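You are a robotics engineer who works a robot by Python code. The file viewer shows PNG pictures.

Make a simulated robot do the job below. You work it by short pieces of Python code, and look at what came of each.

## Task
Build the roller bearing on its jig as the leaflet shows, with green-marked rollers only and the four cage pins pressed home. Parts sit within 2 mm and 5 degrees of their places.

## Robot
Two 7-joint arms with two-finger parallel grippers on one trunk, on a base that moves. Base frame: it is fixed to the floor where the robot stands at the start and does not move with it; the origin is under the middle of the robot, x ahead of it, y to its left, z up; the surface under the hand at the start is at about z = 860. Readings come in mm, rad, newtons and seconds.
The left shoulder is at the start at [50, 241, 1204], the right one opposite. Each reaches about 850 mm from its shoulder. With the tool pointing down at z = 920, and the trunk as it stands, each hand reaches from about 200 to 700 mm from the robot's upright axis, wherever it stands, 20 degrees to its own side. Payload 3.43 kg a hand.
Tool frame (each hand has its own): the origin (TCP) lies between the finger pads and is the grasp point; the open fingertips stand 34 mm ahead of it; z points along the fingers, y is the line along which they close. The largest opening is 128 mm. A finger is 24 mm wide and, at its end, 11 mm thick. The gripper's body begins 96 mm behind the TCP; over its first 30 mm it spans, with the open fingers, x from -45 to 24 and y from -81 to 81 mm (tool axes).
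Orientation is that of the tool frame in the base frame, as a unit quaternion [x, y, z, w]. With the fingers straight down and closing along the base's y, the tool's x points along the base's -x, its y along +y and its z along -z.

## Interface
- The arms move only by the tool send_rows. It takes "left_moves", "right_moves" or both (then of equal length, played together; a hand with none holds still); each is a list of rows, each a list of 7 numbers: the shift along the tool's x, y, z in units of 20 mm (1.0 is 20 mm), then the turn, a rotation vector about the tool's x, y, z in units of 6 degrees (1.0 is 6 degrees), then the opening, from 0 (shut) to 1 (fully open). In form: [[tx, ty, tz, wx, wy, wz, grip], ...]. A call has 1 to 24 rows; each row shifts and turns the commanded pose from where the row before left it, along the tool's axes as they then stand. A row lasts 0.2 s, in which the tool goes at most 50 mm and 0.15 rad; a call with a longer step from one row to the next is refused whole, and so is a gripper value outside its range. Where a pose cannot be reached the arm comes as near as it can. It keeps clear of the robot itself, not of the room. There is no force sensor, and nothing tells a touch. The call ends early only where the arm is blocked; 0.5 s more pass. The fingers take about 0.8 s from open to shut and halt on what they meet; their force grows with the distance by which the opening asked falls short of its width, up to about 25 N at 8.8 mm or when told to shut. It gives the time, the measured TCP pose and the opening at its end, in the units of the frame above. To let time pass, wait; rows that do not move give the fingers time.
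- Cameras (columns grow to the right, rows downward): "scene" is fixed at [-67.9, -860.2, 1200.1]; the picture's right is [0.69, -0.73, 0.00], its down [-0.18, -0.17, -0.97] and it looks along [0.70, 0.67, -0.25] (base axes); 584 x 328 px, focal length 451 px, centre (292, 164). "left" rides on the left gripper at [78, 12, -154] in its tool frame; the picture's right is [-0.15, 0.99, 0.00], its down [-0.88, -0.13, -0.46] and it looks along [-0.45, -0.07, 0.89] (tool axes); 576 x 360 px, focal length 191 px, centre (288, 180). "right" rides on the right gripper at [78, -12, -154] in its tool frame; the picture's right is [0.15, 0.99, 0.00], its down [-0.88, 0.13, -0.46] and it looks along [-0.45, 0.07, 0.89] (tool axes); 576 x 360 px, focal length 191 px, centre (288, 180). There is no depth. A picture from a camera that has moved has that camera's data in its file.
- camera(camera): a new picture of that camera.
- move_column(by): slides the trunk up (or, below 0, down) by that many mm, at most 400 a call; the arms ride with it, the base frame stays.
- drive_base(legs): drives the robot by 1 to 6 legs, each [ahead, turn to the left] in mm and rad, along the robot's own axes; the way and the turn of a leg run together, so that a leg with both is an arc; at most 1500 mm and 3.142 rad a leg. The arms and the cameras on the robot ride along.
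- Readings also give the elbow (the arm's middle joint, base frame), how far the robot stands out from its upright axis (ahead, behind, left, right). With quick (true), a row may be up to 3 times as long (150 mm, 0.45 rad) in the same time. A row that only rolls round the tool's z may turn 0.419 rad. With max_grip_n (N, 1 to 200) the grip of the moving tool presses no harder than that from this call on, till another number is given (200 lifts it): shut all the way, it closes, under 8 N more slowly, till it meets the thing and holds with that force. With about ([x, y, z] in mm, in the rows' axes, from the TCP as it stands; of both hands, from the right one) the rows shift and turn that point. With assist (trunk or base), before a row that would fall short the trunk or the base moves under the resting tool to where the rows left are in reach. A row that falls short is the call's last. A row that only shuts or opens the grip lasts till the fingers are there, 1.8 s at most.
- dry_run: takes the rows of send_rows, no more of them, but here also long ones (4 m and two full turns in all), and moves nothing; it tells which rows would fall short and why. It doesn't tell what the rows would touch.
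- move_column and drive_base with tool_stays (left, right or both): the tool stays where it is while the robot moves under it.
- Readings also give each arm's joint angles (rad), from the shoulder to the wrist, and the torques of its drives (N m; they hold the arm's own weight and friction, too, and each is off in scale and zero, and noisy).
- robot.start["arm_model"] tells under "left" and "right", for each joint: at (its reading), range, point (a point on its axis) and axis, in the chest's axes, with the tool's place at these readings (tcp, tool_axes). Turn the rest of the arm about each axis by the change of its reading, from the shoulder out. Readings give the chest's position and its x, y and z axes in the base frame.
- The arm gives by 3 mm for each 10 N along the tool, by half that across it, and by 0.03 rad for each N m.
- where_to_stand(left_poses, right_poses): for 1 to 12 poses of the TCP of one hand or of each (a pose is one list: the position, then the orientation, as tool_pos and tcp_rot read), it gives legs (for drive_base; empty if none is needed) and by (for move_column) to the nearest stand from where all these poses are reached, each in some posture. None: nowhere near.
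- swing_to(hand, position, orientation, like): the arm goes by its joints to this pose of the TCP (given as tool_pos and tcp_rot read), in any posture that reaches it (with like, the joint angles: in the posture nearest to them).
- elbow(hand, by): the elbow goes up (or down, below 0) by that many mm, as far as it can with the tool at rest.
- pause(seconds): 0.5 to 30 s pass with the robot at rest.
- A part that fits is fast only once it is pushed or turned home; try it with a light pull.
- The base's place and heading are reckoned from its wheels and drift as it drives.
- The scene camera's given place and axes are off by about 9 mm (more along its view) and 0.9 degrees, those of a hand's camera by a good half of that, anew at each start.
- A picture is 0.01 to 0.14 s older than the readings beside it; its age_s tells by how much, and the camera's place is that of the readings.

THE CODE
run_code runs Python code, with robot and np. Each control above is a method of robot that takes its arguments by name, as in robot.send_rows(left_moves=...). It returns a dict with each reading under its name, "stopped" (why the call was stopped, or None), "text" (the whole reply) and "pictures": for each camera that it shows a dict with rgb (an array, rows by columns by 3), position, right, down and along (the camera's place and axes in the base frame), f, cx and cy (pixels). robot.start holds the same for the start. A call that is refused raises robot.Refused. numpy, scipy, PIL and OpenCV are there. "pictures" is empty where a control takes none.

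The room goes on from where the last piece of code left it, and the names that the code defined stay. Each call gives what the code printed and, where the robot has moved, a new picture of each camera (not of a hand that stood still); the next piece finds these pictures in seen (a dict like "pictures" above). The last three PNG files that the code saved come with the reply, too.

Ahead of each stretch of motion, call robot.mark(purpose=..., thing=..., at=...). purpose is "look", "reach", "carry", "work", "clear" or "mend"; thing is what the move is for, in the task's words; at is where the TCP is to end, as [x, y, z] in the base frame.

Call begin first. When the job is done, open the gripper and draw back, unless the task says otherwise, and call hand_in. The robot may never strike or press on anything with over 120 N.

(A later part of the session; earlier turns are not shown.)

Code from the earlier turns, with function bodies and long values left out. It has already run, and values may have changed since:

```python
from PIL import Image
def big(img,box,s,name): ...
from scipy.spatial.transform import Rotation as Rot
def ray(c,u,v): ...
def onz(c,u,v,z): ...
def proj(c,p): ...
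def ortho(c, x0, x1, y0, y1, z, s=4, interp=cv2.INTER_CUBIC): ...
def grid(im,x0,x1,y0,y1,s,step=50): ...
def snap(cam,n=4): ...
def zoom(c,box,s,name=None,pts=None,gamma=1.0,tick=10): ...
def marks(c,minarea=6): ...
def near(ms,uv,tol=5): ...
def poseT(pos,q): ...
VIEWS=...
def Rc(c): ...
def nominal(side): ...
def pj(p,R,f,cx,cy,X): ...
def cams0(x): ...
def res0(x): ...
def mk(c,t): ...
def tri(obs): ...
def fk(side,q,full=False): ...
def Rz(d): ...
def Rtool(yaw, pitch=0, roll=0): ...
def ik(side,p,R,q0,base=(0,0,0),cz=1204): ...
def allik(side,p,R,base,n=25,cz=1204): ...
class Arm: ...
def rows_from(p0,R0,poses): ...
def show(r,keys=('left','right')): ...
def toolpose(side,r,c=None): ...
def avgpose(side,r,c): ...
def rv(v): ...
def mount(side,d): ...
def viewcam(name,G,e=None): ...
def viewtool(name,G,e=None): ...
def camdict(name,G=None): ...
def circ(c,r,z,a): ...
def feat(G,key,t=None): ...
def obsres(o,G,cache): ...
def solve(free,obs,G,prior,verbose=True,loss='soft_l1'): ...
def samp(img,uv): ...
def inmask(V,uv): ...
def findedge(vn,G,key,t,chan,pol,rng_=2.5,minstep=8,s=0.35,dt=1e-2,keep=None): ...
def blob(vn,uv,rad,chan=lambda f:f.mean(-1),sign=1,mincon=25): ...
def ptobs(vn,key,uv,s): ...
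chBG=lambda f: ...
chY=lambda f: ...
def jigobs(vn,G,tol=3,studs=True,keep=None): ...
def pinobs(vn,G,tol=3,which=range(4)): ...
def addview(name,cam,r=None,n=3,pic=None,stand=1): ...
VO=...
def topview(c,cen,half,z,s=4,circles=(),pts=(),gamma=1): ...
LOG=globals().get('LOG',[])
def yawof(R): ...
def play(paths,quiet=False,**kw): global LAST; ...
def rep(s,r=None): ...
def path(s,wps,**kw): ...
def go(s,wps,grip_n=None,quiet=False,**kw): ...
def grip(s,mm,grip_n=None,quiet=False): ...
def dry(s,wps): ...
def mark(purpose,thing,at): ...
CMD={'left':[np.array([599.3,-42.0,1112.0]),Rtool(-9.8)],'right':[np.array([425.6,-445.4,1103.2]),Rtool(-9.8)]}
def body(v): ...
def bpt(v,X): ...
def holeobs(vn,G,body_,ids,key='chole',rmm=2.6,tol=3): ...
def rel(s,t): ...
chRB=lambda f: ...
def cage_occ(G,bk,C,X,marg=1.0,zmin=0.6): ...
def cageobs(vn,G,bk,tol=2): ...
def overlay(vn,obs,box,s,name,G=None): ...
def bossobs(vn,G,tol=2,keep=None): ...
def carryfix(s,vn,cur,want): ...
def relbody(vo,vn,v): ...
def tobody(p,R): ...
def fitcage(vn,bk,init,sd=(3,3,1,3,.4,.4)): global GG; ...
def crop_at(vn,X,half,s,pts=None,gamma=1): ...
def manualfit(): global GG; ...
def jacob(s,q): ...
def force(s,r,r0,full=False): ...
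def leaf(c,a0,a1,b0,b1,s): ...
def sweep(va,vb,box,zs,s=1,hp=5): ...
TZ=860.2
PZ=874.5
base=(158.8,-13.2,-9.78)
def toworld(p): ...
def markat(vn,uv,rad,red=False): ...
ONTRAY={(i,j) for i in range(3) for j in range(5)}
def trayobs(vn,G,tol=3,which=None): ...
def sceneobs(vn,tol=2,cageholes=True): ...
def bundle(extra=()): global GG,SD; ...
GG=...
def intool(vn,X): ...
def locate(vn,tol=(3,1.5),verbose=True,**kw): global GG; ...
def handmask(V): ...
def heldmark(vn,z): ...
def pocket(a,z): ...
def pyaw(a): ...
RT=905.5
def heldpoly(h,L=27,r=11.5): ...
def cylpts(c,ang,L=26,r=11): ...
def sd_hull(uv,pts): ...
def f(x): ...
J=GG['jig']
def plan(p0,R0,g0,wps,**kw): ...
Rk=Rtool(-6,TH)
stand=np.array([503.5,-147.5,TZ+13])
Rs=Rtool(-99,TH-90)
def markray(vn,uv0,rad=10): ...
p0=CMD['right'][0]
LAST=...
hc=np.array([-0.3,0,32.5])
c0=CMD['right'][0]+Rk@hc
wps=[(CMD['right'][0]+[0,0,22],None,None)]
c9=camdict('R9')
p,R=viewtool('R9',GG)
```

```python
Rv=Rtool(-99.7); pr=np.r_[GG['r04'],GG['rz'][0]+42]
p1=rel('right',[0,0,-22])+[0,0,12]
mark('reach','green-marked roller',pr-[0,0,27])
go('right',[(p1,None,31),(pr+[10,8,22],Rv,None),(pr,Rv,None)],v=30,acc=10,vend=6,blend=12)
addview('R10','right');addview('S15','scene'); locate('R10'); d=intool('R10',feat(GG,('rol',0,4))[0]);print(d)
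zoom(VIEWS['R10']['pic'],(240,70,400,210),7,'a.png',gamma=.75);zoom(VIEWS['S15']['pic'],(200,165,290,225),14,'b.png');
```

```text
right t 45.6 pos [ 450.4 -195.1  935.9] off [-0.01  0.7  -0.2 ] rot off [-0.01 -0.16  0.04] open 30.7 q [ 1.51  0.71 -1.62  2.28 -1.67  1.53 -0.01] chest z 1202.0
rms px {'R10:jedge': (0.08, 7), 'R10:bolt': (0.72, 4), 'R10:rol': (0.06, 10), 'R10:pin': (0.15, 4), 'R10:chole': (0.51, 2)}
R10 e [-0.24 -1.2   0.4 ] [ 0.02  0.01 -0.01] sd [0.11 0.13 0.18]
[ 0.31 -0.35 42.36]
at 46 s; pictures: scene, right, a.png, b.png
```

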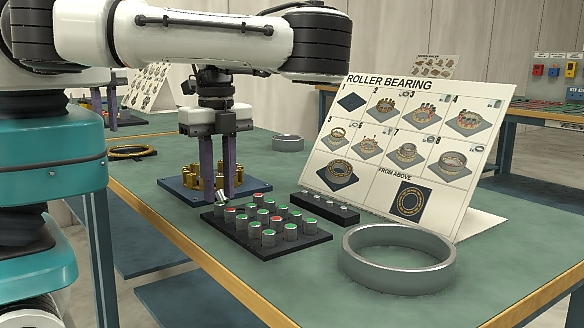

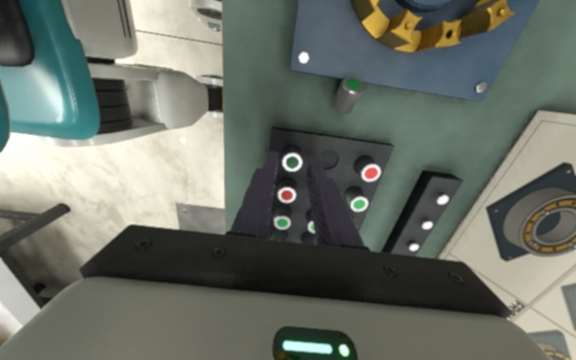

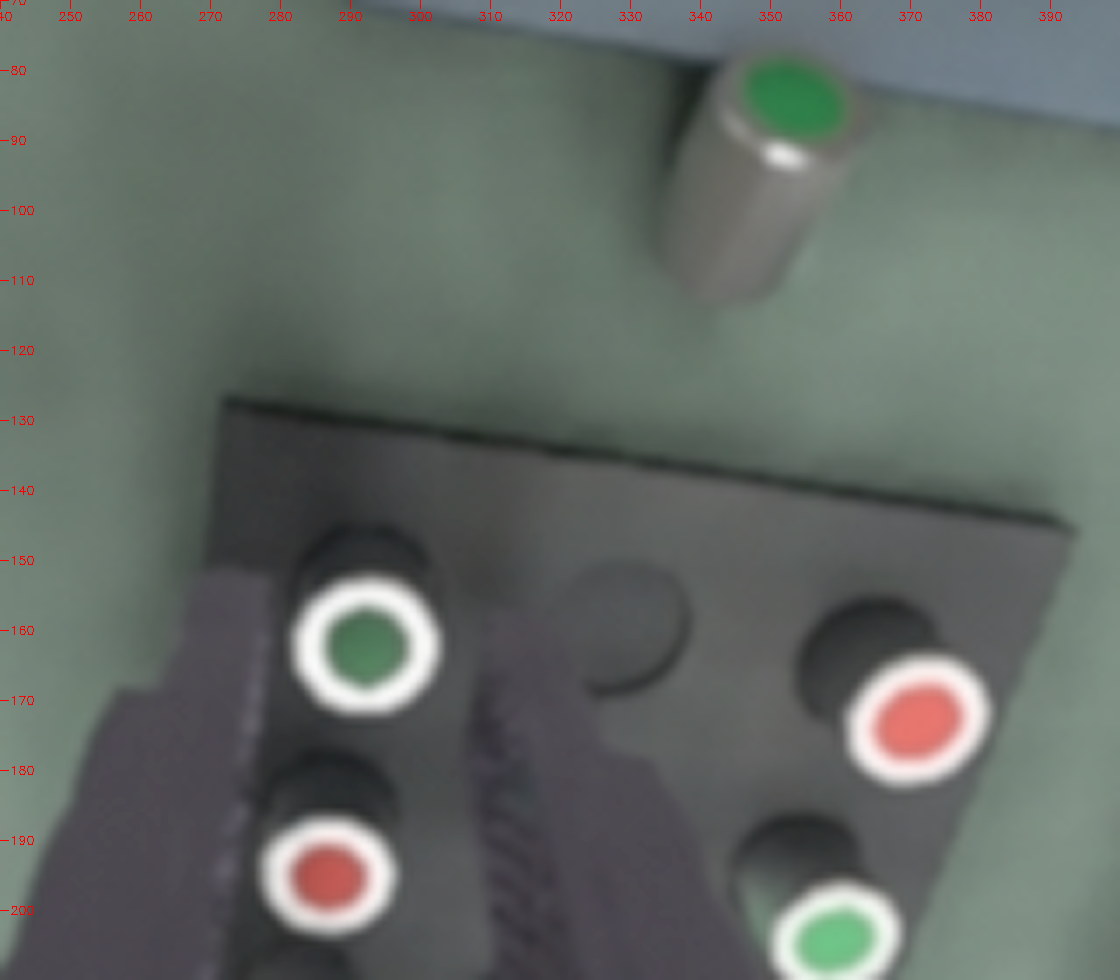

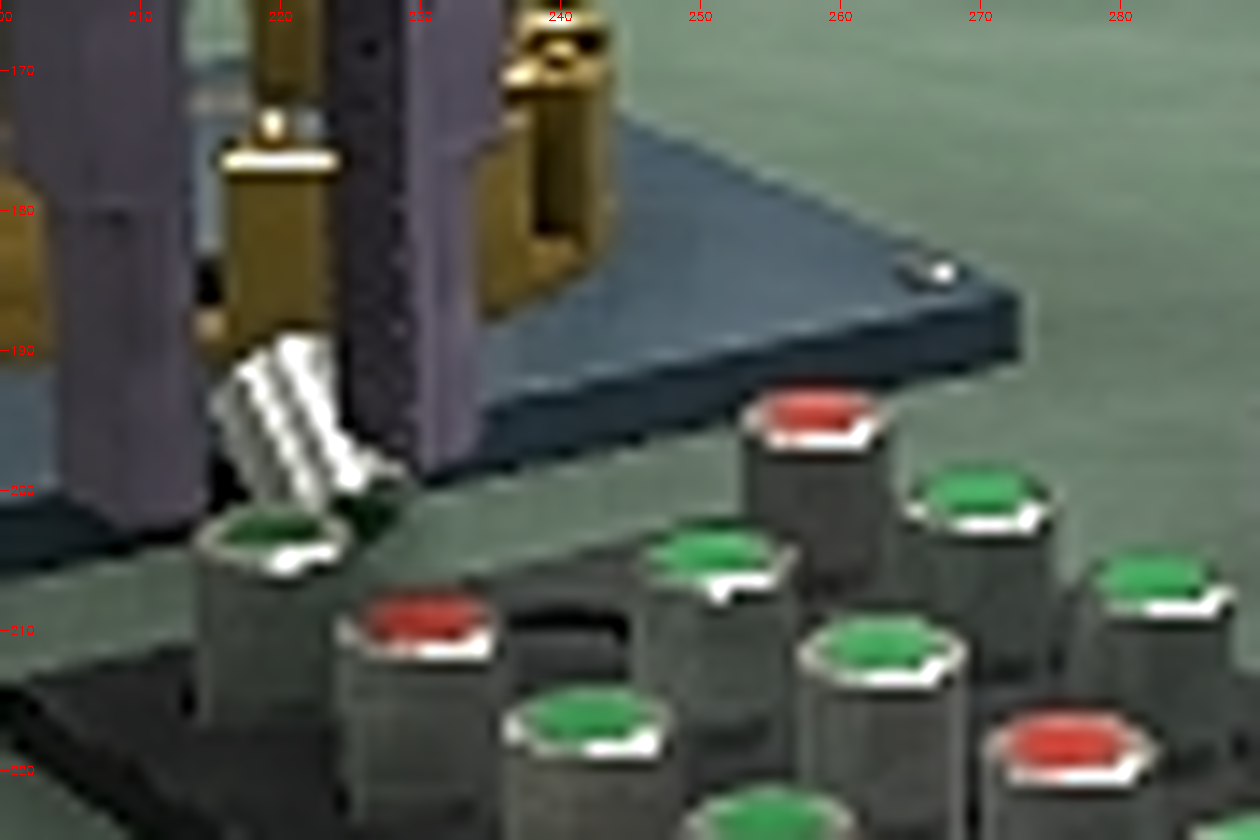

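```python
def markpx(side='right',uv0=(293,172),rad=11):
    addview('T',side,n=1); return markat('T',uv0,rad)
go('right',[(rel('right',[d[0],d[1],d[2]-14]),None,None)],v=12,acc=8,vend=5)
grip('right',20)
ONTRAY.discard((0,4))
addview('R11','right'); locate('R11'); zt=intool('R11',feat(GG,('rol',0,4))[0]); print(zt,heldmark('R11',zt[2]),markpx())
go('right',[(CMD['right'][0]+[0,0,2.5],None,None)])
print(markpx(),LAST['right_opening'])
LAST=robot.pause(seconds=1.0);print(markpx(),LAST['right_opening'],LAST['right_tool_pos'])
```

```text
right t 46.8 pos [ 449.8 -196.   907.8] off [-0.32 -0.57  0.05] rot off [-0.01 -0.16  0.04] open 30.7 q [ 1.45  0.71 -1.67  2.26 -1.76  1.5  -0.01] chest z 1202.0
right t 47.4 pos [ 449.8 -196.   907.8] off [-0.32 -0.57  0.05] rot off [-0.01 -0.16  0.04] open 21.6 q [ 1.45  0.71 -1.67  2.26 -1.76  1.5  -0.01] chest z 1202.0
rms px {'R11:jedge': (0.13, 6), 'R11:bolt': (1.19, 4), 'R11:rol': (0.1, 6), 'R11:pin': (0.16, 4), 'R11:chole': (0.18, 2)}
R11 e [-0.73  0.26  0.32] [0.04 0.01 0.01] sd [0.12 0.12 0.17]
[ 0.17  0.84 13.92] [ 0.25 -0.38 13.92] [292.41 174.04]
right t 47.9 pos [ 449.9 -195.   909. ] off [-0.22  0.43 -1.25] rot off [-0.01 -0.16  0.04] open 21.6 q [ 1.45  0.71 -1.67  2.27 -1.75  1.5  -0.01] chest z 1202.0
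[292.51 174.08] 21.6
[292.59 174.09] 21.6 [450.0, -195.0, 909.2]
at 49 s; pictures: scene, right
```

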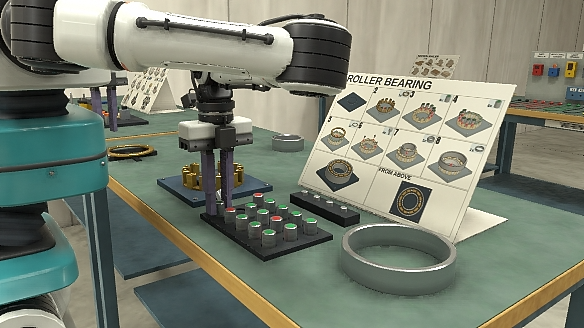

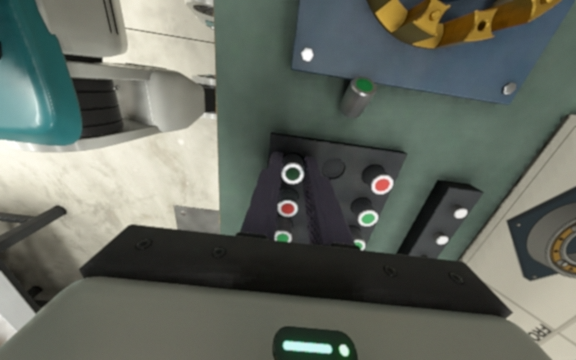

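```python
mark('carry','green-marked roller',pocket(180,RT+14))
go('right',[(CMD['right'][0]+[0,0,10],None,None)],v=8,acc=4)
m=markpx();print(m,LAST['right_opening'])
if abs(m[1]-174.1)<0.6:
    go('right',[(CMD['right'][0]+[0,0,36],None,None)],v=14,acc=6)
    m=markpx();print(m,LAST['right_opening'])
addview('S16','scene');zoom(VIEWS['S16']['pic'],(185,150,275,225),12,'b.png');
```

```text
right t 49.8 pos [ 450.5 -195.9  919.2] off [ 0.38 -0.47 -1.05] rot off [-0.01 -0.16  0.04] open 21.6 q [ 1.47  0.71 -1.65  2.27 -1.72  1.51 -0.01] chest z 1202.0
[292.52 174.04] 21.6
right t 50.9 pos [ 450.3 -196.1  956.1] off [ 0.18 -0.67 -0.15] rot off [-0.01 -0.16  0.04] open 21.6 q [ 1.56  0.72 -1.6   2.28 -1.6   1.55 -0.01] chest z 1201.6
[292.48 174.16] 21.6
at 51 s; pictures: scene, right, b.png
```

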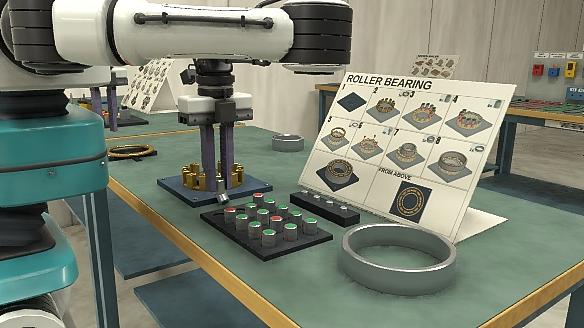

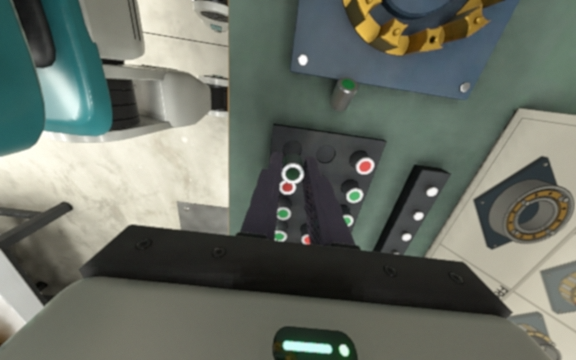

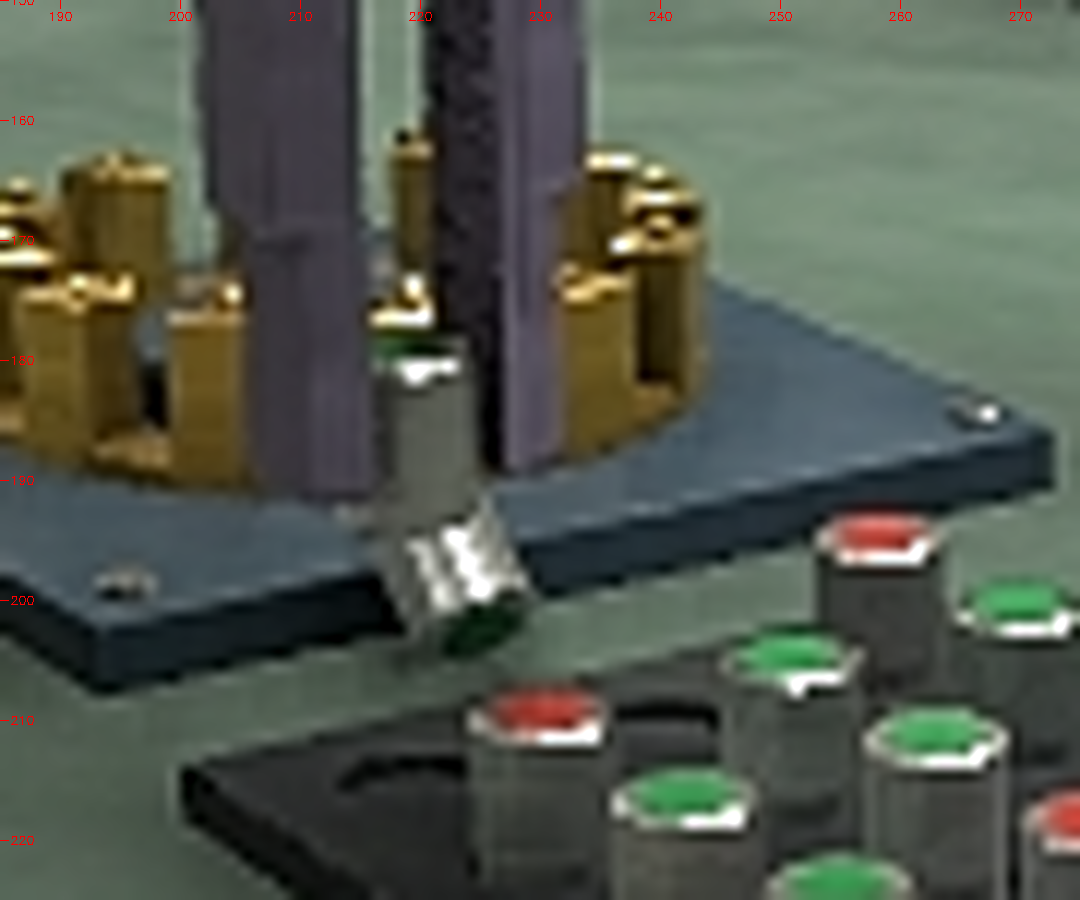

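```python
HELD=np.array([0.25,-0.3,13.9]); a=180; Rp=Rtool(pyaw(a)); ph=pocket(a,RT+31)-Rp@HELD
go('right',[(ph+[-6,-25,10],Rp,None),(ph,Rp,None)],v=26,acc=8,vend=6,blend=20)
addview('R12','right');addview('S17','scene'); VIEWS['R12']['held']=[heldpoly(HELD)]
print(markat('R12',(293,172),11))
locate('R12'); h=heldmark('R12',HELD[2]); p,R=viewtool('R12',GG); X=p+R@h; print(h,X,X-pocket(a,RT))
overlay('R12',VO['R12'],(200,40,480,260),5,'a.png')
zoom(VIEWS['S17']['pic'],(160,130,260,200),14,'b.png',pts=pj(*viewcam('S17',GG),np.vstack([circ(X,11,X[2]-z,[200,235,270]) for z in(0,26)])));
```

```text
right t 53.5 pos [500.  -16.7 949.5] off [-1.7  -0.25 -0.9 ] rot off [-0.09 -0.07 -0.09] open 21.6 q [ 1.53  0.07 -1.59  1.79 -1.61  1.56  0.14] chest z 1201.7
[292.38 174.11]
rms px {'R12:jedge': (0.26, 37), 'R12:bolt': (0.97, 6), 'R12:chole': (0.28, 6)}
R12 e [-0.41 -1.   -0.06] [ 0.03 -0.02  0.  ] sd [0.15 0.11 0.21]
[ 0.17 -0.47 13.9 ] [500.06 -17.32 935.33] [-1.38 -1.17 29.83]
at 54 s; pictures: scene, right, a.png, b.png
```

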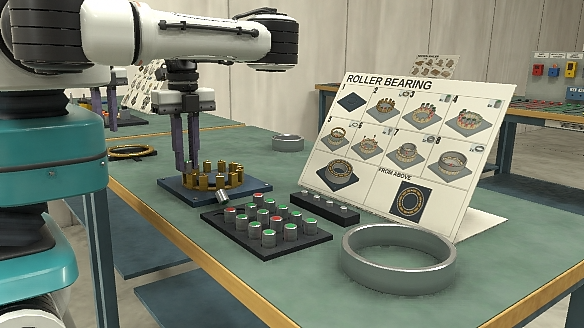

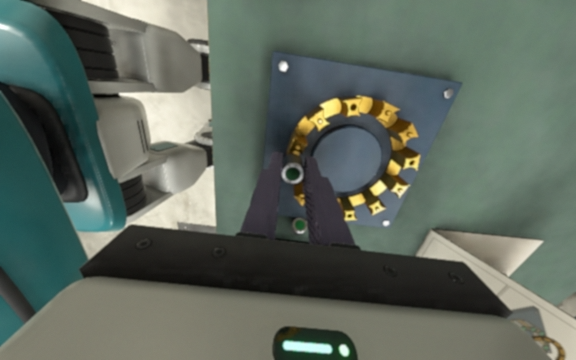

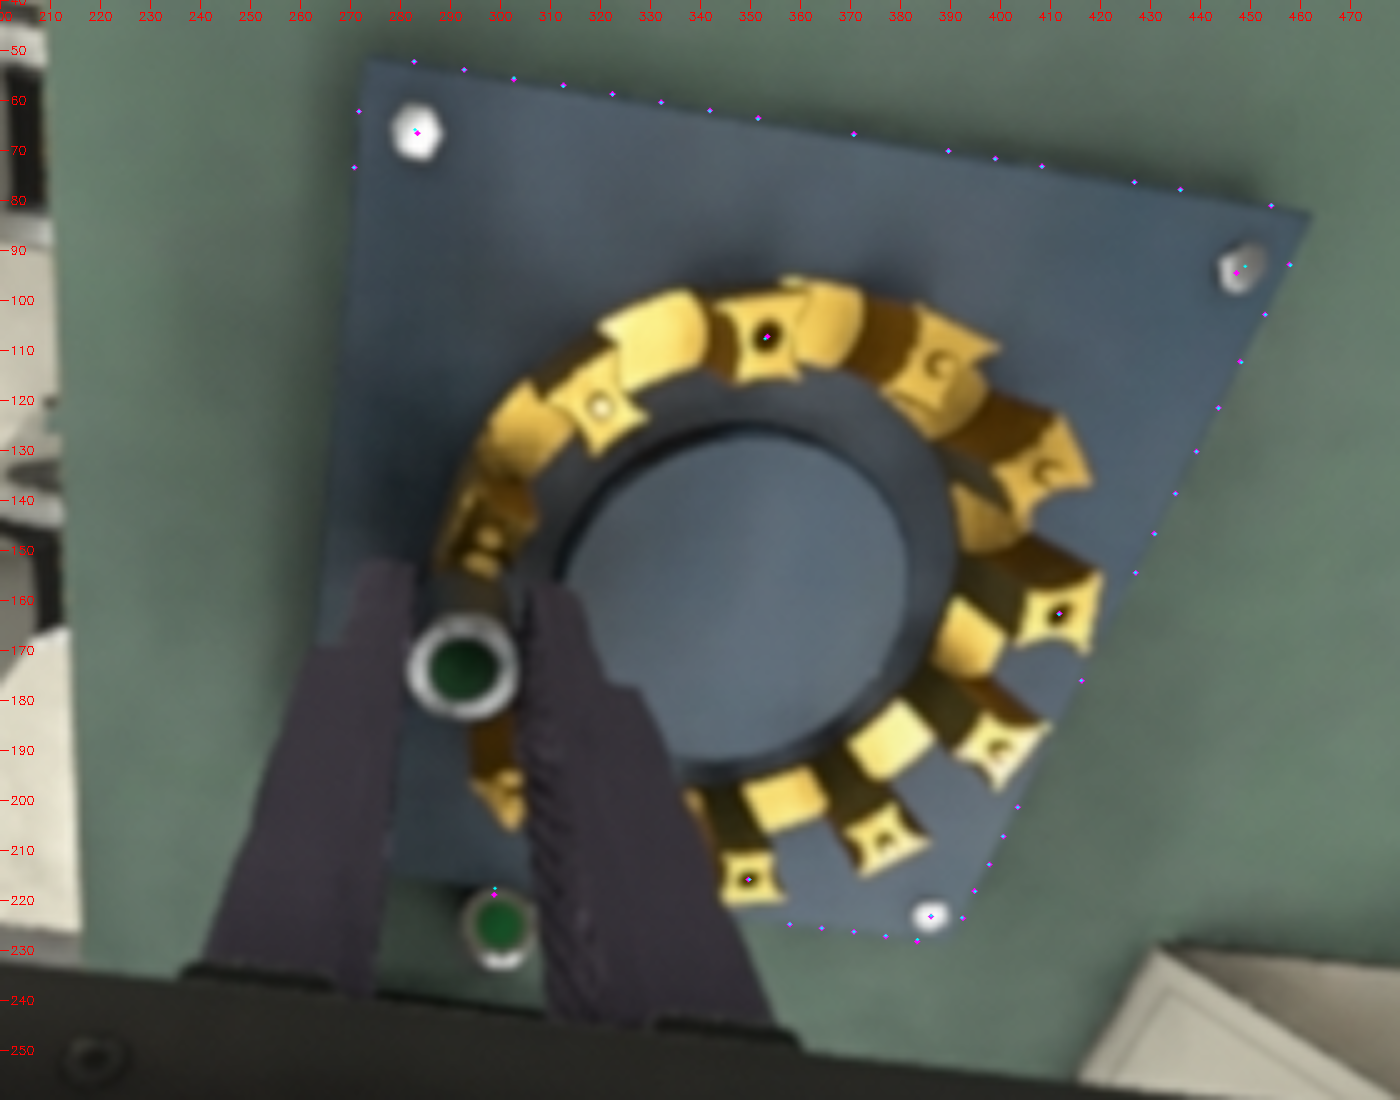

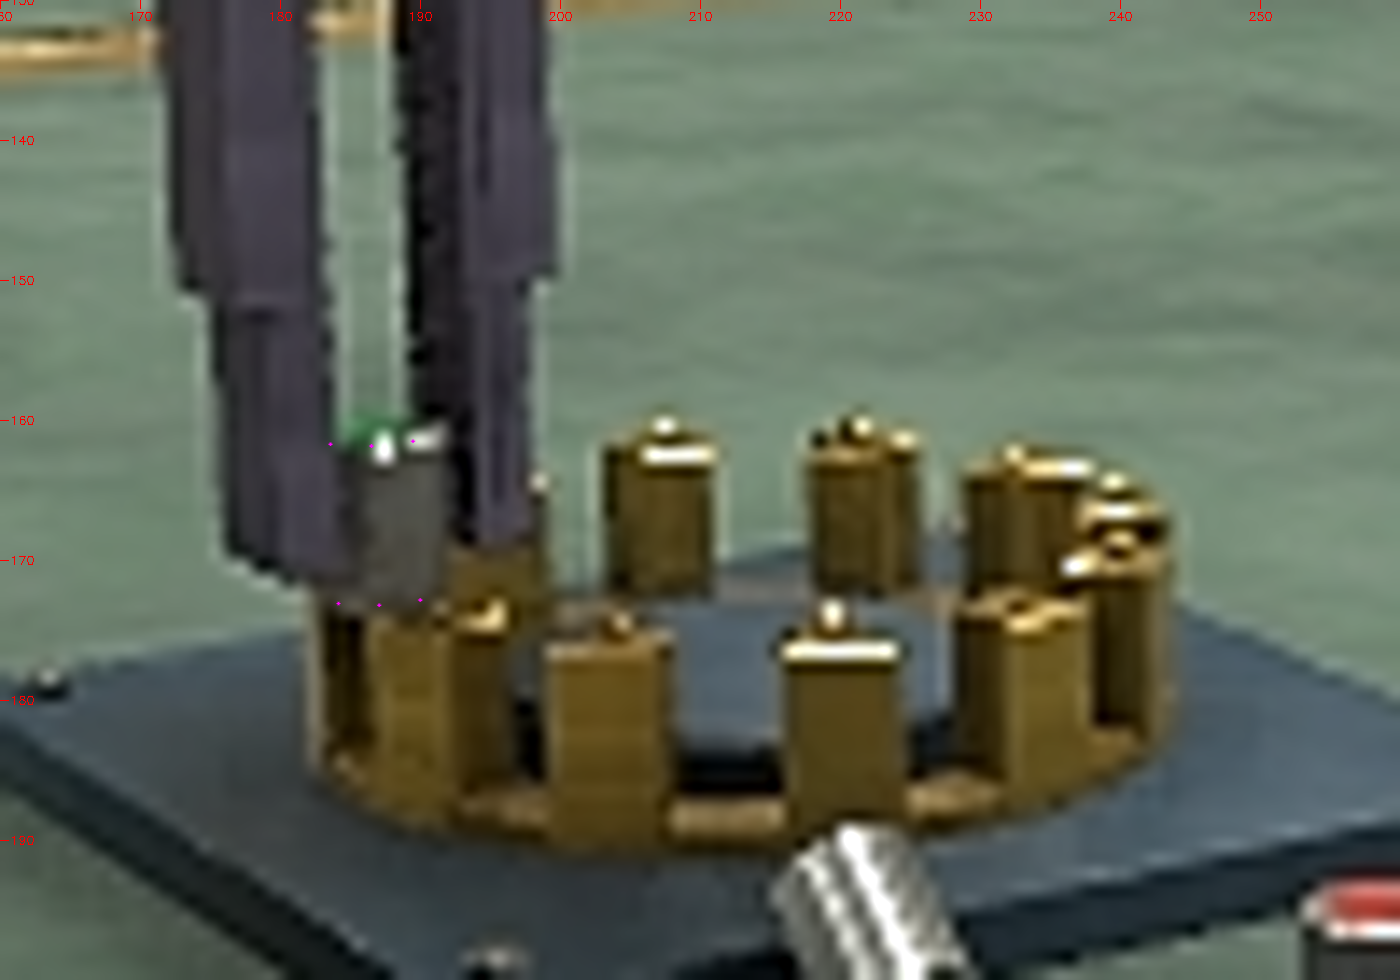

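```python
def heldpos(vn,z=None):
    h=heldmark(vn,HELD[2] if z is None else z); p,R=viewtool(vn,GG); return h,p+R@h
e=pocket(a,RT)-X; p0=CMD['right'][0]
go('right',[(p0+[e[0],e[1],-1.0],None,None),(p0+[e[0],e[1],-9],None,None)],v=4,acc=2.5,blend=1)
addview('R13','right'); VIEWS['R13']['held']=[heldpoly(HELD)]
locate('R13'); h,X=heldpos('R13'); print(h,X-pocket(a,RT),force('right',LAST,VIEWS['R12']['read']))
```

```text
right t 54.6 pos [503.2 -15.3 941. ] off [ 0.12 -0.02 -0.4 ] rot off [ 0.16 -0.01 -0.09] open 21.6 q [ 1.52  0.07 -1.61  1.78 -1.63  1.54  0.13] chest z 1201.7
rms px {'R13:jedge': (0.28, 39), 'R13:bolt': (1.02, 6), 'R13:chole': (0.24, 4)}
R13 e [-0.86 -1.17 -0.5 ] [ 0.03 -0.02 -0.  ] sd [0.14 0.11 0.2 ]
[ 0.13 -0.45 13.9 ] [ 0.57  0.06 20.7 ] [-0.26  1.83 -1.19  0.27  0.16 -0.  ]
at 55 s; pictures: scene, right
```

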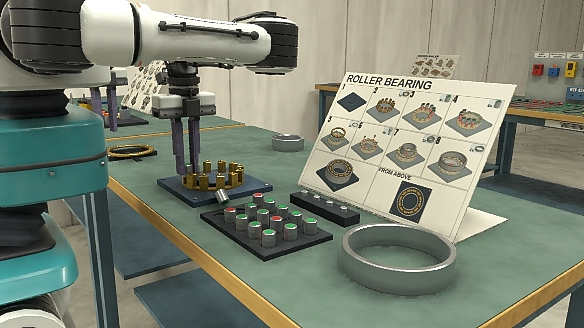

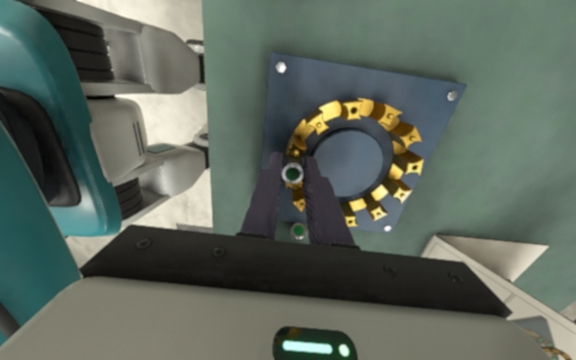

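```python
p0=CMD['right'][0]
go('right',[(p0+[-0.4,0,-19.5],None,None)],v=8,acc=5,vend=3)
print(markpx(),force('right',LAST,VIEWS['R12']['read']))
mark('clear','green-marked roller',CMD['right'][0]+[0,0,35])
grip('right',26.5)
addview('R14','right'); addview('S18','scene'); VIEWS['R14']['held']=[heldpoly(HELD)]
locate('R14'); m=markat('R14',(293,172),11); print(m,viewtool('R14',GG)[0],[onz(camdict('R14'),*m,z)-pocket(a,z) for z in(904.5,905.5,906.5)])
zoom(VIEWS['R14']['pic'],(240,110,380,210),8,'a.png',gamma=.75);zoom(VIEWS['S18']['pic'],(160,130,260,200),12,'b.png');
```

```text
right t 55.7 pos [501.7 -16.6 922.1] off [-0.98 -1.32  0.2 ] rot off [-0.18 -0.15 -0.09] open 21.6 q [ 1.49  0.07 -1.64  1.77 -1.67  1.52  0.13] chest z 1201.6
[292.37 174.05] [ 1.57  0.95 -1.9   0.14  0.34 -0.01]
right t 56.2 pos [501.7 -16.7 922. ] off [-0.98 -1.42  0.1 ] rot off [-0.18 -0.15 -0.09] open 26.7 q [ 1.49  0.07 -1.64  1.77 -1.67  1.52  0.13] chest z 1201.7
rms px {'R14:jedge': (0.19, 36), 'R14:bolt': (1.03, 6), 'R14:chole': (0.33, 4)}
R14 e [-0.52 -0.72 -0.56] [ 0.04 -0.03 -0.04] sd [0.12 0.09 0.19]
[292.3  173.25] [501.98 -17.13 921.67] [array([ 0.08, -1.4 ,  0.  ]), array([ 0.08, -0.92,  0.  ]), array([ 0.08, -0.45,  0.  ])]
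at 56 s; pictures: scene, right, a.png, b.png
```

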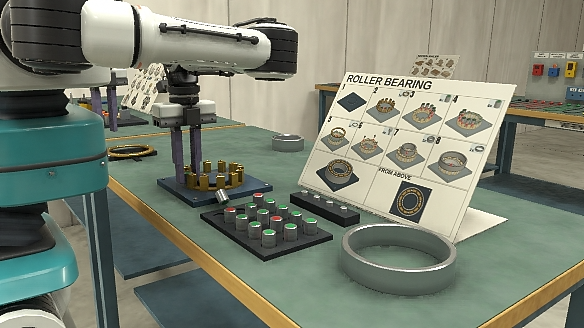

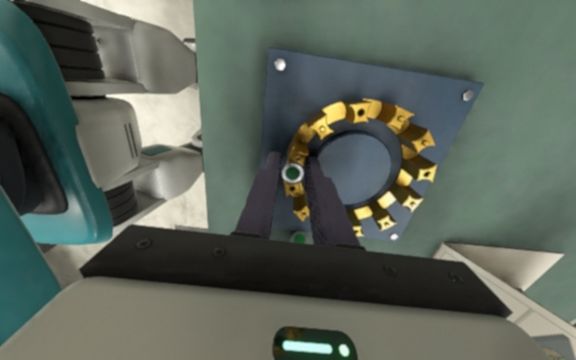

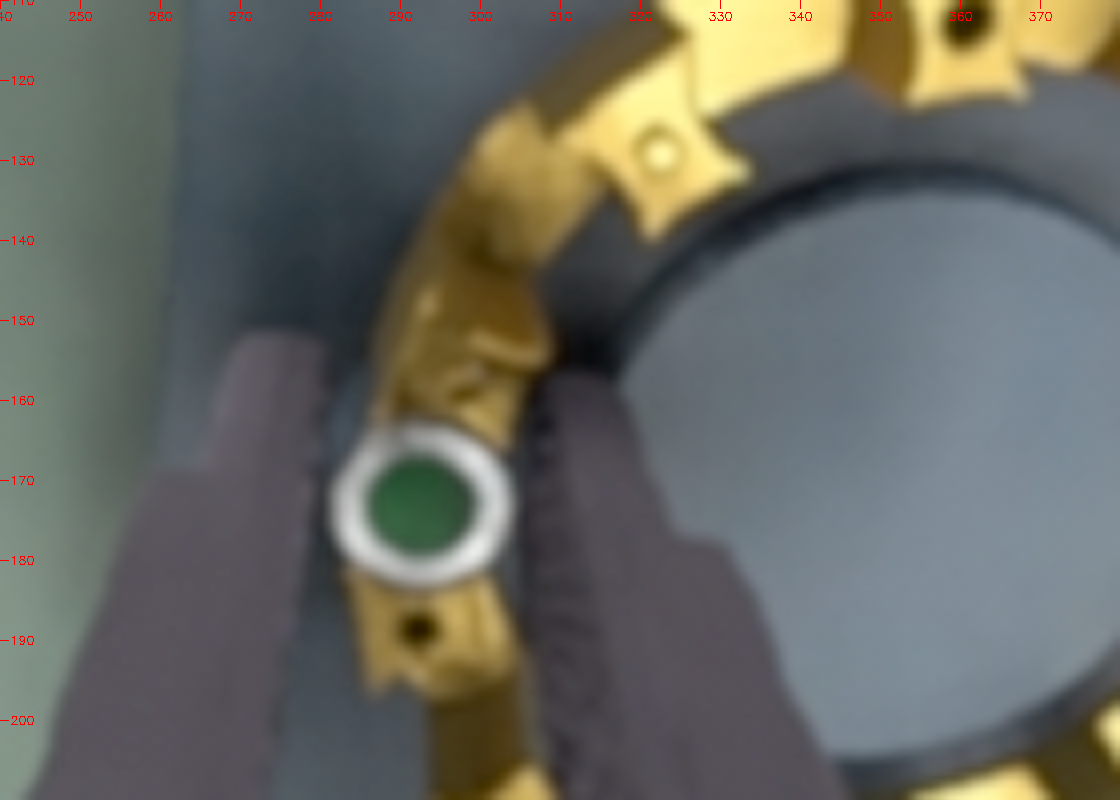

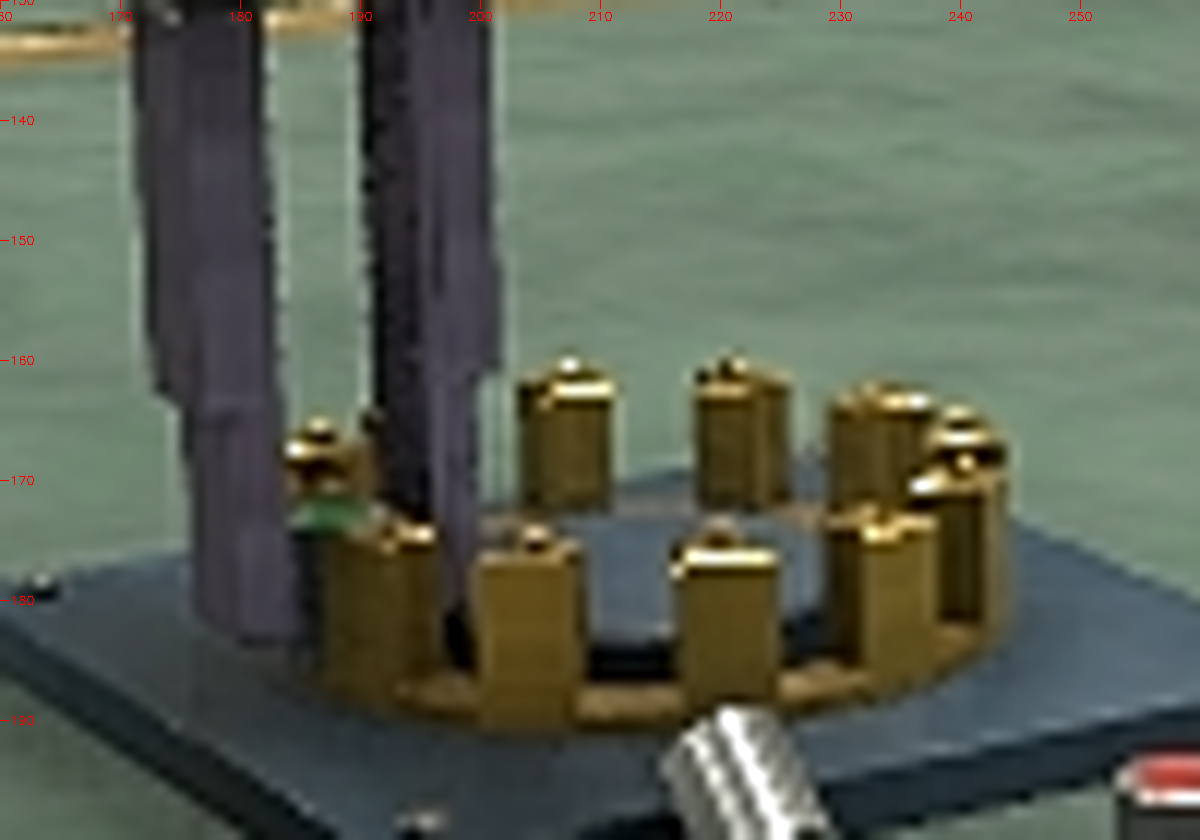

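```python
ob=[(camdict('R10'),markat('R10',(353.5,84),11)),(camdict('R11'),markat('R11',(365,86),12)),(camdict('R12'),markat('R12',(300.3,225),8))]
gt,e=tri(ob);print(gt,e)
gb=markat('S17',(225.5,202),4);print(gb)
cS=camdict('S17'); dd=ray(cS,*gb); 
ks=np.arange(700,1100,.1); Pq=cS['position']+ks[:,None]*dd; err=np.linalg.norm(Pq-gt,axis=1)-26
for i in np.nonzero(np.diff(np.sign(err)))[0]: v=(gt-Pq[i])/26; print(Pq[i],np.degrees(np.arctan2(v[1],v[0])),np.degrees(np.arcsin(v[2])))
def cyl3(top,az,el,L=26,r=11):
    ax=Rz(az)@[np.cos(np.radians(el)),0,np.sin(np.radians(el))]; sd=Rz(az)[:,1]; up=np.cross(ax,sd); t=np.radians(np.arange(0,360,20))
    return np.vstack([top-ax*k*L+r*(np.cos(t)[:,None]*sd+np.sin(t)[:,None]*up) for k in(0,1)]),ax
Xc,ax=cyl3(gt,81,41)
Image.fromarray(np.hstack([crop_at(v,gt-13*ax,h_,s_,Xc,.75) for v,h_,s_ in(('R10',26,10),('R9',26,10),('S17',13,20))])).save('a.png')
q=np.array(LAST['right_joint angles'])
for yaw,pit in((-99,38),(81,-38)):
    R=Rtool(yaw,pit); p=gt-20*ax-34*R[:,2]
    print(p,dry('right',[(CMD['right'][0]+[0,0,40],None,None),(p-R[:,2]*30+[0,0,30],R,None),(p-R[:,2]*30,None,None),(p,None,None)]),ik('right',p,R,q,base))
```

```text
[ 509.29 -122.06  885.36] [array([0.1, 0.1]), array([ 0., -0.]), array([-0.1, -0. ])]
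[225.05 202.73]
[ 509.45 -138.    864.82] 90.55459142227566 52.1993256458987
[ 515.03 -130.89  861.59] 123.00709289135527 66.09698873010653
[ 510.21 -116.29  899.03] every row is in reach (array([ 1.51, -0.13, -1.89,  1.47, -1.59,  1.92,  0.03]), np.float64(0.00044746851564293993))
[ 510.21 -116.29  899.03] right hand would fall short: row 2, 3, 4 (row 2: the arm would meet the robot's body; short by 3.0 mm and 0.105 rad; another posture of the arm reaches the last pose; with assist the robot looks for a place from which the rows are in reach) (array([ 1.93, -0.35, -2.35,  1.44, -1.02,  1.44,  2.95]), np.float64(15.362877877021146))
at 56 s; pictures: scene, a.png
```

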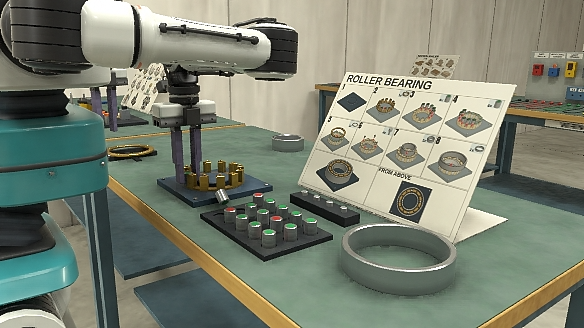

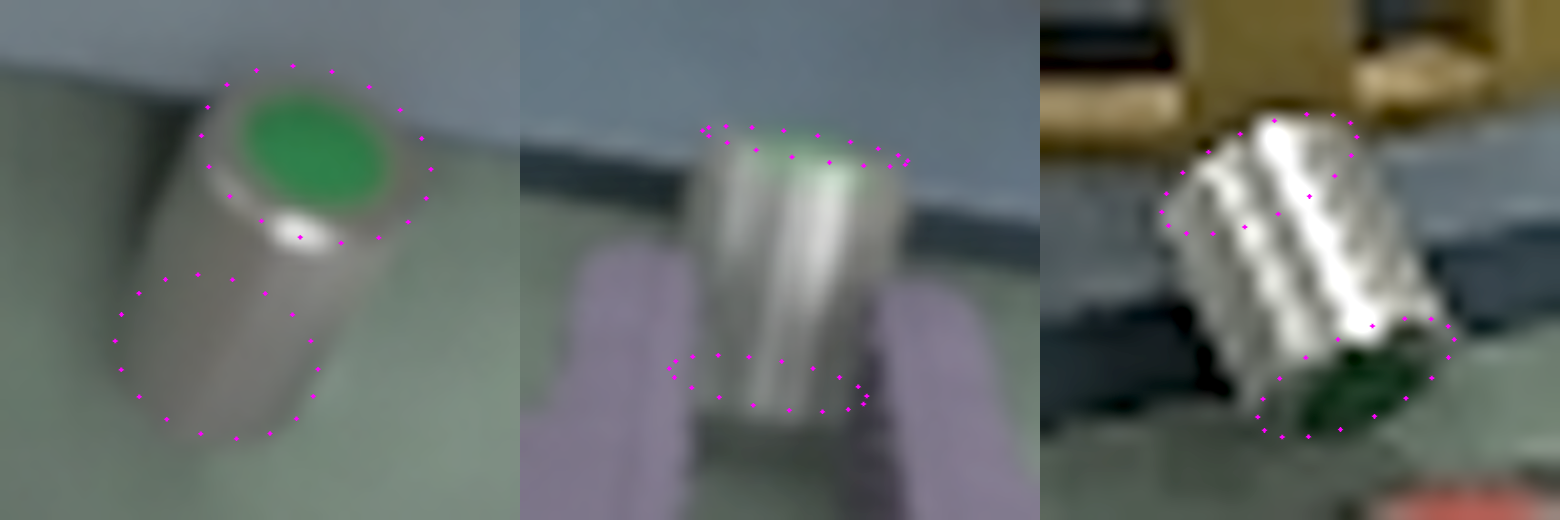

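```python
INCAGE={180}
Xc,ax=cyl3(gt,81,42); Rk=Rtool(-99,38); pk=gt-20*ax-34*Rk[:,2]
def fingerpts(p,R,o):
    g=[]
    for sg in(1,-1):
        for z in np.arange(-90,34.1,1):
            t=11 if z>-4 else 17
            for y in np.linspace(0,t,5):
                for x in(-12,-6,0,6,12): g.append([x,sg*(o/2+.8+y),z])
    return np.array(g)@R.T+p
def clearance(P_):
    cg=GG['cageJ']; q=(P_-np.r_[cg[:2],0])@Rz(cg[3]); r=np.hypot(q[:,0],q[:,1]); an=(np.degrees(np.arctan2(q[:,1],q[:,0]))+15)%30-15
    dpost=np.sqrt(np.maximum(np.maximum(r-72,56.3-r),0)**2+np.maximum(np.abs(np.radians(an))*r-9.5,0)**2+np.maximum(q[:,2]-907,0)**2)
    dpeg=np.sqrt(np.maximum(np.hypot(r-64,np.radians(an)*r)-2.3,0)**2+np.maximum(q[:,2]-911.5,0)**2)
    qj=(P_-np.r_[J[:2],0])@Rz(J[2]); dj=np.sqrt((np.maximum(np.abs(qj[:,:2])-100,0)**2).sum(1)+np.maximum(qj[:,2]-PZ,0)**2)
    return dict(post=dpost.min().round(1),peg=dpeg.min().round(1),jig=dj.min().round(1),table=(P_[:,2].min()-TZ).round(1))
pre=pk-Rk[:,2]*24+[0,0,4]
print(clearance(fingerpts(pk,Rk,31)),clearance(fingerpts(pre,Rk,31)))
p0=CMD['right'][0]; wps=[(p0+[0,0,42],None,None),(pre+[0,6,32],Rk,31),(pre,None,None)]
ps=path('right',wps,v=28,acc=10,vend=6,blend=14)
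print([ (round(p[2]),min(clearance(fingerpts(p,R,31)).values())) for p,R,g in ps])
```

```text
{'post': np.float64(3.0), 'peg': np.float64(6.2), 'jig': np.float64(0.3), 'table': np.float64(4.4)} {'post': np.float64(5.6), 'peg': np.float64(8.5), 'jig': np.float64(13.0), 'table': np.float64(27.3)}
[(931, np.float64(7.9)), (950, np.float64(12.2)), (963, np.float64(22.4)), (961, np.float64(16.6)), (959, np.float64(16.1)), (957, np.float64(12.8)), (955, np.float64(10.9)), (951, np.float64(17.6)), (938, np.float64(13.5)), (927, np.float64(8.3)), (922, np.float64(5.6))]
at 56 s; pictures: none, as the robot has not moved
```

```python
pk=gt-19*ax-34*Rk[:,2]-2.0*Rk[:,0]; pre=pk-Rk[:,2]*24+[0,0,3]
print(clearance(fingerpts(pk,Rk,31)),clearance(fingerpts(pre,Rk,31)))
go('right',[(p0+[0,0,42],None,None)],v=20,acc=10,vend=14)
mark('mend','green-marked roller',pk)
go('right',[(pre+[0,6,34],Rk,31),(pre,None,None)],v=28,acc=10,vend=6,blend=14)
addview('R15','right'); addview('S19','scene'); locate('R15')
m=markat('R15',pj(*viewcam('R15',GG),gt),11); print(m,pj(*viewcam('R15',GG),gt)); p,R=viewtool('R15',GG); print(p-pre,np.degrees(Rot.from_matrix(R@Rk.T).as_rotvec()))
zoom(VIEWS['R15']['pic'],(240,110,350,210),8,'a.png',gamma=.75,pts=pj(*viewcam('R15',GG),Xc));
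```

```text
{'post': np.float64(4.8), 'peg': np.float64(8.0), 'jig': np.float64(2.0), 'table': np.float64(6.3)} {'post': np.float64(6.8), 'peg': np.float64(9.7), 'jig': np.float64(13.9), 'table': np.float64(28.2)}
right t 57.2 pos [500.7 -14.6 962.6] off [-1.98  0.68 -1.3 ] rot off [-0.18 -0.15 -0.09] open 26.7 q [ 1.55  0.07 -1.57  1.78 -1.59  1.58  0.14] chest z 1201.6
right t 59.6 pos [ 513.4 -102.3  923.6] off [ 0.97 -0.01  1.02] rot off [-0.18  0.05 -0.11] open 30.6 q [ 1.7  -0.22 -2.01  1.44 -1.36  1.8   0.  ] chest z 1201.5
rms px {'R15:jedge': (0.56, 1), 'R15:bolt': (0.91, 2), 'R15:rol': (1.15, 6), 'R15:pin': (0.41, 4), 'R15:chole': (0.31, 4)}
R15 e [-1.01 -0.37 -0.66] [ 0.04  0.06 -0.04] sd [0.12 0.11 0.14]
[293.57 155.83] [293.6  156.09]
[ 0.19 -0.42  0.71] [-0.19  0.15 -0.12]
at 60 s; pictures: scene, right, a.png
```

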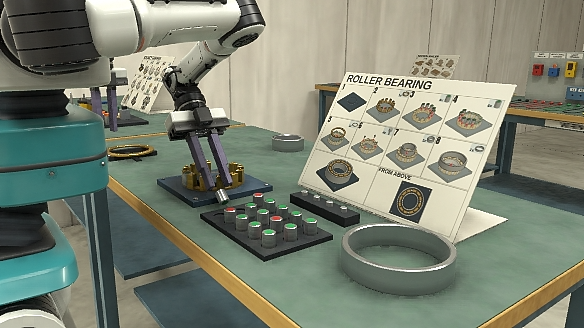

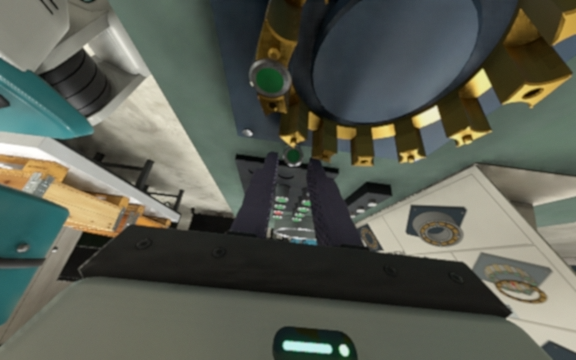

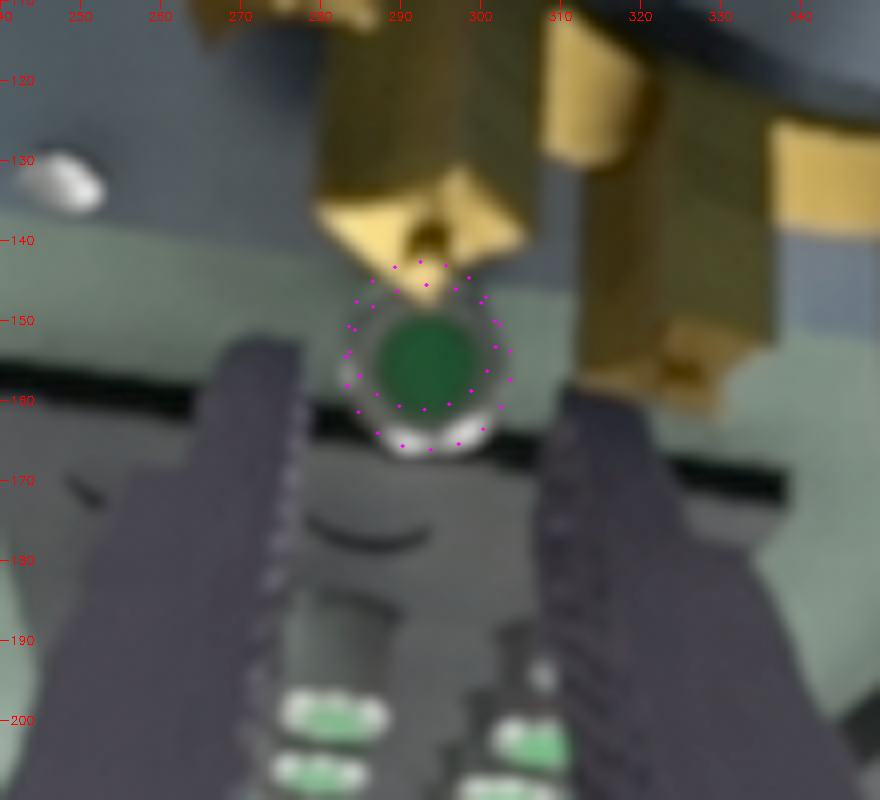

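```python
go('right',[(pk-[0.2,-0.3,0.3],None,None)],v=9,acc=6,vend=4)
grip('right',20)
addview('R16','right'); m0=markat('R16',(293,172),11); print(m0,pj(*viewcam('R16',GG),gt),intool('R16',gt),intool('R16',gt-26*ax))
go('right',[(CMD['right'][0]+[0,-2,12],None,None)],v=7,acc=4)
print(markpx(),LAST['right_opening'])
addview('S20','scene');zoom(VIEWS['S20']['pic'],(185,160,255,215),14,'b.png');
```

```text
right t 60.7 pos [ 511.4 -115.1  900.1] off [ 1.49  1.49 -0.27] rot off [-0.18  0.05 -0.11] open 30.6 q [ 1.67 -0.2  -2.05  1.46 -1.4   1.76  0.01] chest z 1201.5
right t 61.5 pos [ 511.3 -115.1  900.2] off [ 1.39  1.49 -0.17] rot off [-0.18  0.05 -0.11] open 21.4 q [ 1.67 -0.2  -2.05  1.46 -1.4   1.76  0.01] chest z 1201.5
[293.86 168.96] [292.19 169.64] [ 3.68 -1.16 16.28] [-0.76 -1.11 41.9 ]
right t 62.4 pos [ 511.  -119.3  911.5] off [ 1.09 -0.71 -0.87] rot off [-0.15  0.08 -0.03] open 21.4 q [ 1.69 -0.18 -2.03  1.49 -1.39  1.77  0.01] chest z 1201.5
[293.6  168.25] 21.4
at 62 s; pictures: scene, right, b.png
```

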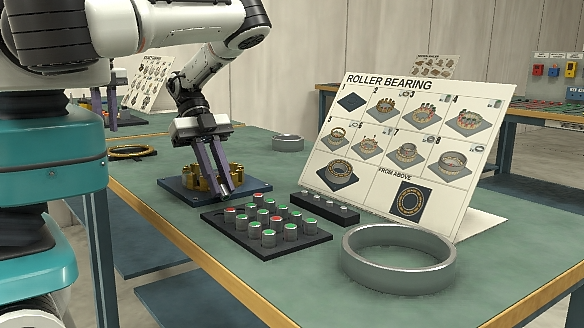

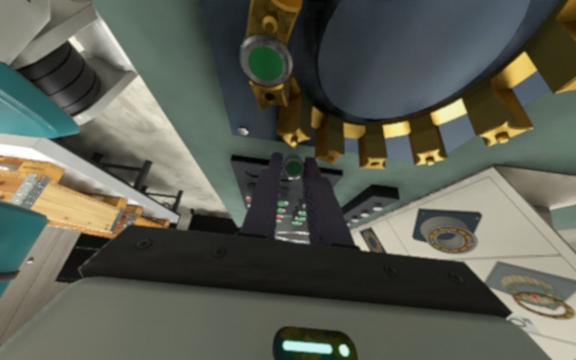

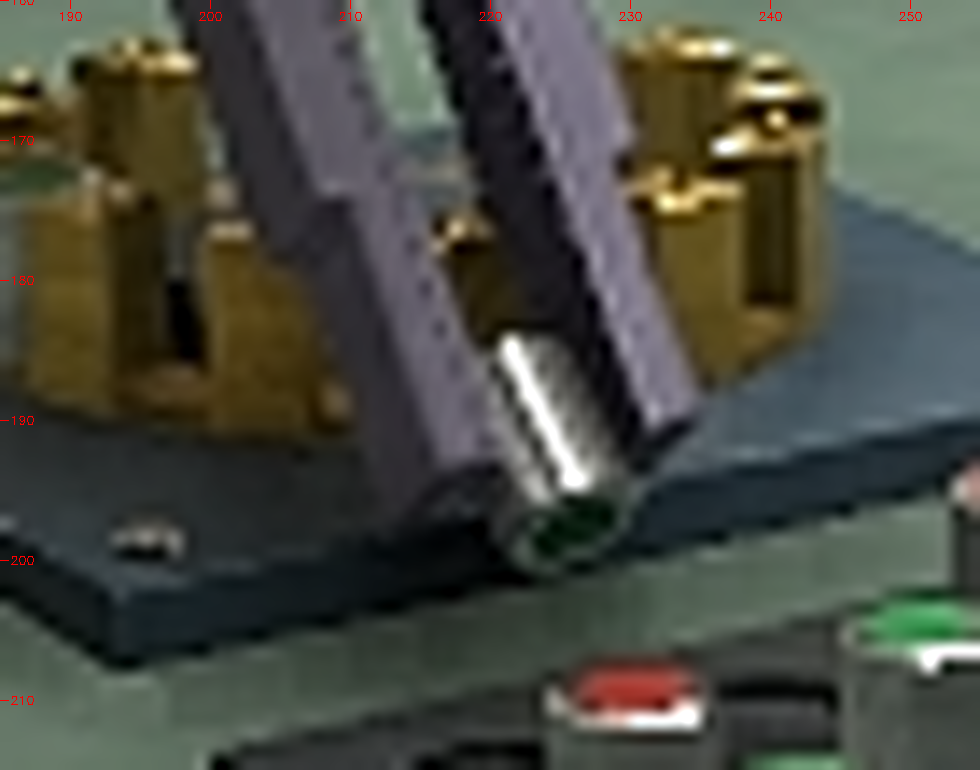

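```python
a=210; HELD=np.array([4.4,-0.1,16.6]); tilt=10.0
Rp=Rtool(pyaw(a),-tilt); ph=pocket(a,RT+33)-Rp@HELD
p0=CMD['right'][0]; top0=p0+Rk@HELD
Rm=Rtool(-88,8); mid=np.array([top0[0],top0[1]-2,932])-Rm@HELD
wps=[(mid,Rm,None),(ph+[0,-14,8],Rp,None),(ph,None,None)]
ps=path('right',wps,v=20,w=0.1,acc=6,vend=5,blend=12)
print([(round((p+R@HELD)[2]-26),min(clearance(np.vstack([fingerpts(p,R,22),heldpoly(HELD)@R.T+p])).values())) for p,R,g in ps])
play({'right':ps})
addview('R17','right'); addview('S21','scene'); VIEWS['R17']['held']=[heldpoly(HELD,27,15)]
print(markat('R17',(293,168),11)); locate('R17'); h,X=heldpos('R17'); print(h,X-pocket(a,RT))
zoom(VIEWS['R17']['pic'],(250,125,350,205),10,'a.png',gamma=.7)
zoom(VIEWS['S21']['pic'],(170,145,230,190),22,'b.png',pts=pj(*viewcam('S21',GG),np.vstack([circ(X,11,X[2]-z,[142,180,232,280,322]) for z in(0,26)])),tick=5);
```

```text
[(872, np.float64(9.6)), (876, np.float64(11.7)), (881, np.float64(10.3)), (887, np.float64(11.9)), (893, np.float64(16.4)), (900, np.float64(22.4)), (905, np.float64(26.7)), (909, np.float64(16.5)), (912, np.float64(12.1)), (915, np.float64(7.6)), (918, np.float64(6.0)), (919, np.float64(5.0)), (915, np.float64(4.9)), (912, np.float64(2.4))]
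right t 65.6 pos [506.3 -56.9 953.2] off [-0.89 -1.04 -0.88] rot off [-0.01 -0.09  0.17] open 21.4 q [ 1.66  0.3  -1.72  1.89 -1.44  1.28 -0.55] chest z 1205.7
[293.2  168.39]
rms px {'R17:jedge': (0.15, 41), 'R17:bolt': (0.73, 6), 'R17:chole': (0.23, 4)}
R17 e [-0.31 -0.31 -0.13] [ 0.01 -0.01 -0.01] sd [0.16 0.14 0.2 ]
[ 4.95 -0.38 16.6 ] [-1.39 -0.24 32.26]
at 66 s; pictures: scene, right, a.png, b.png
```

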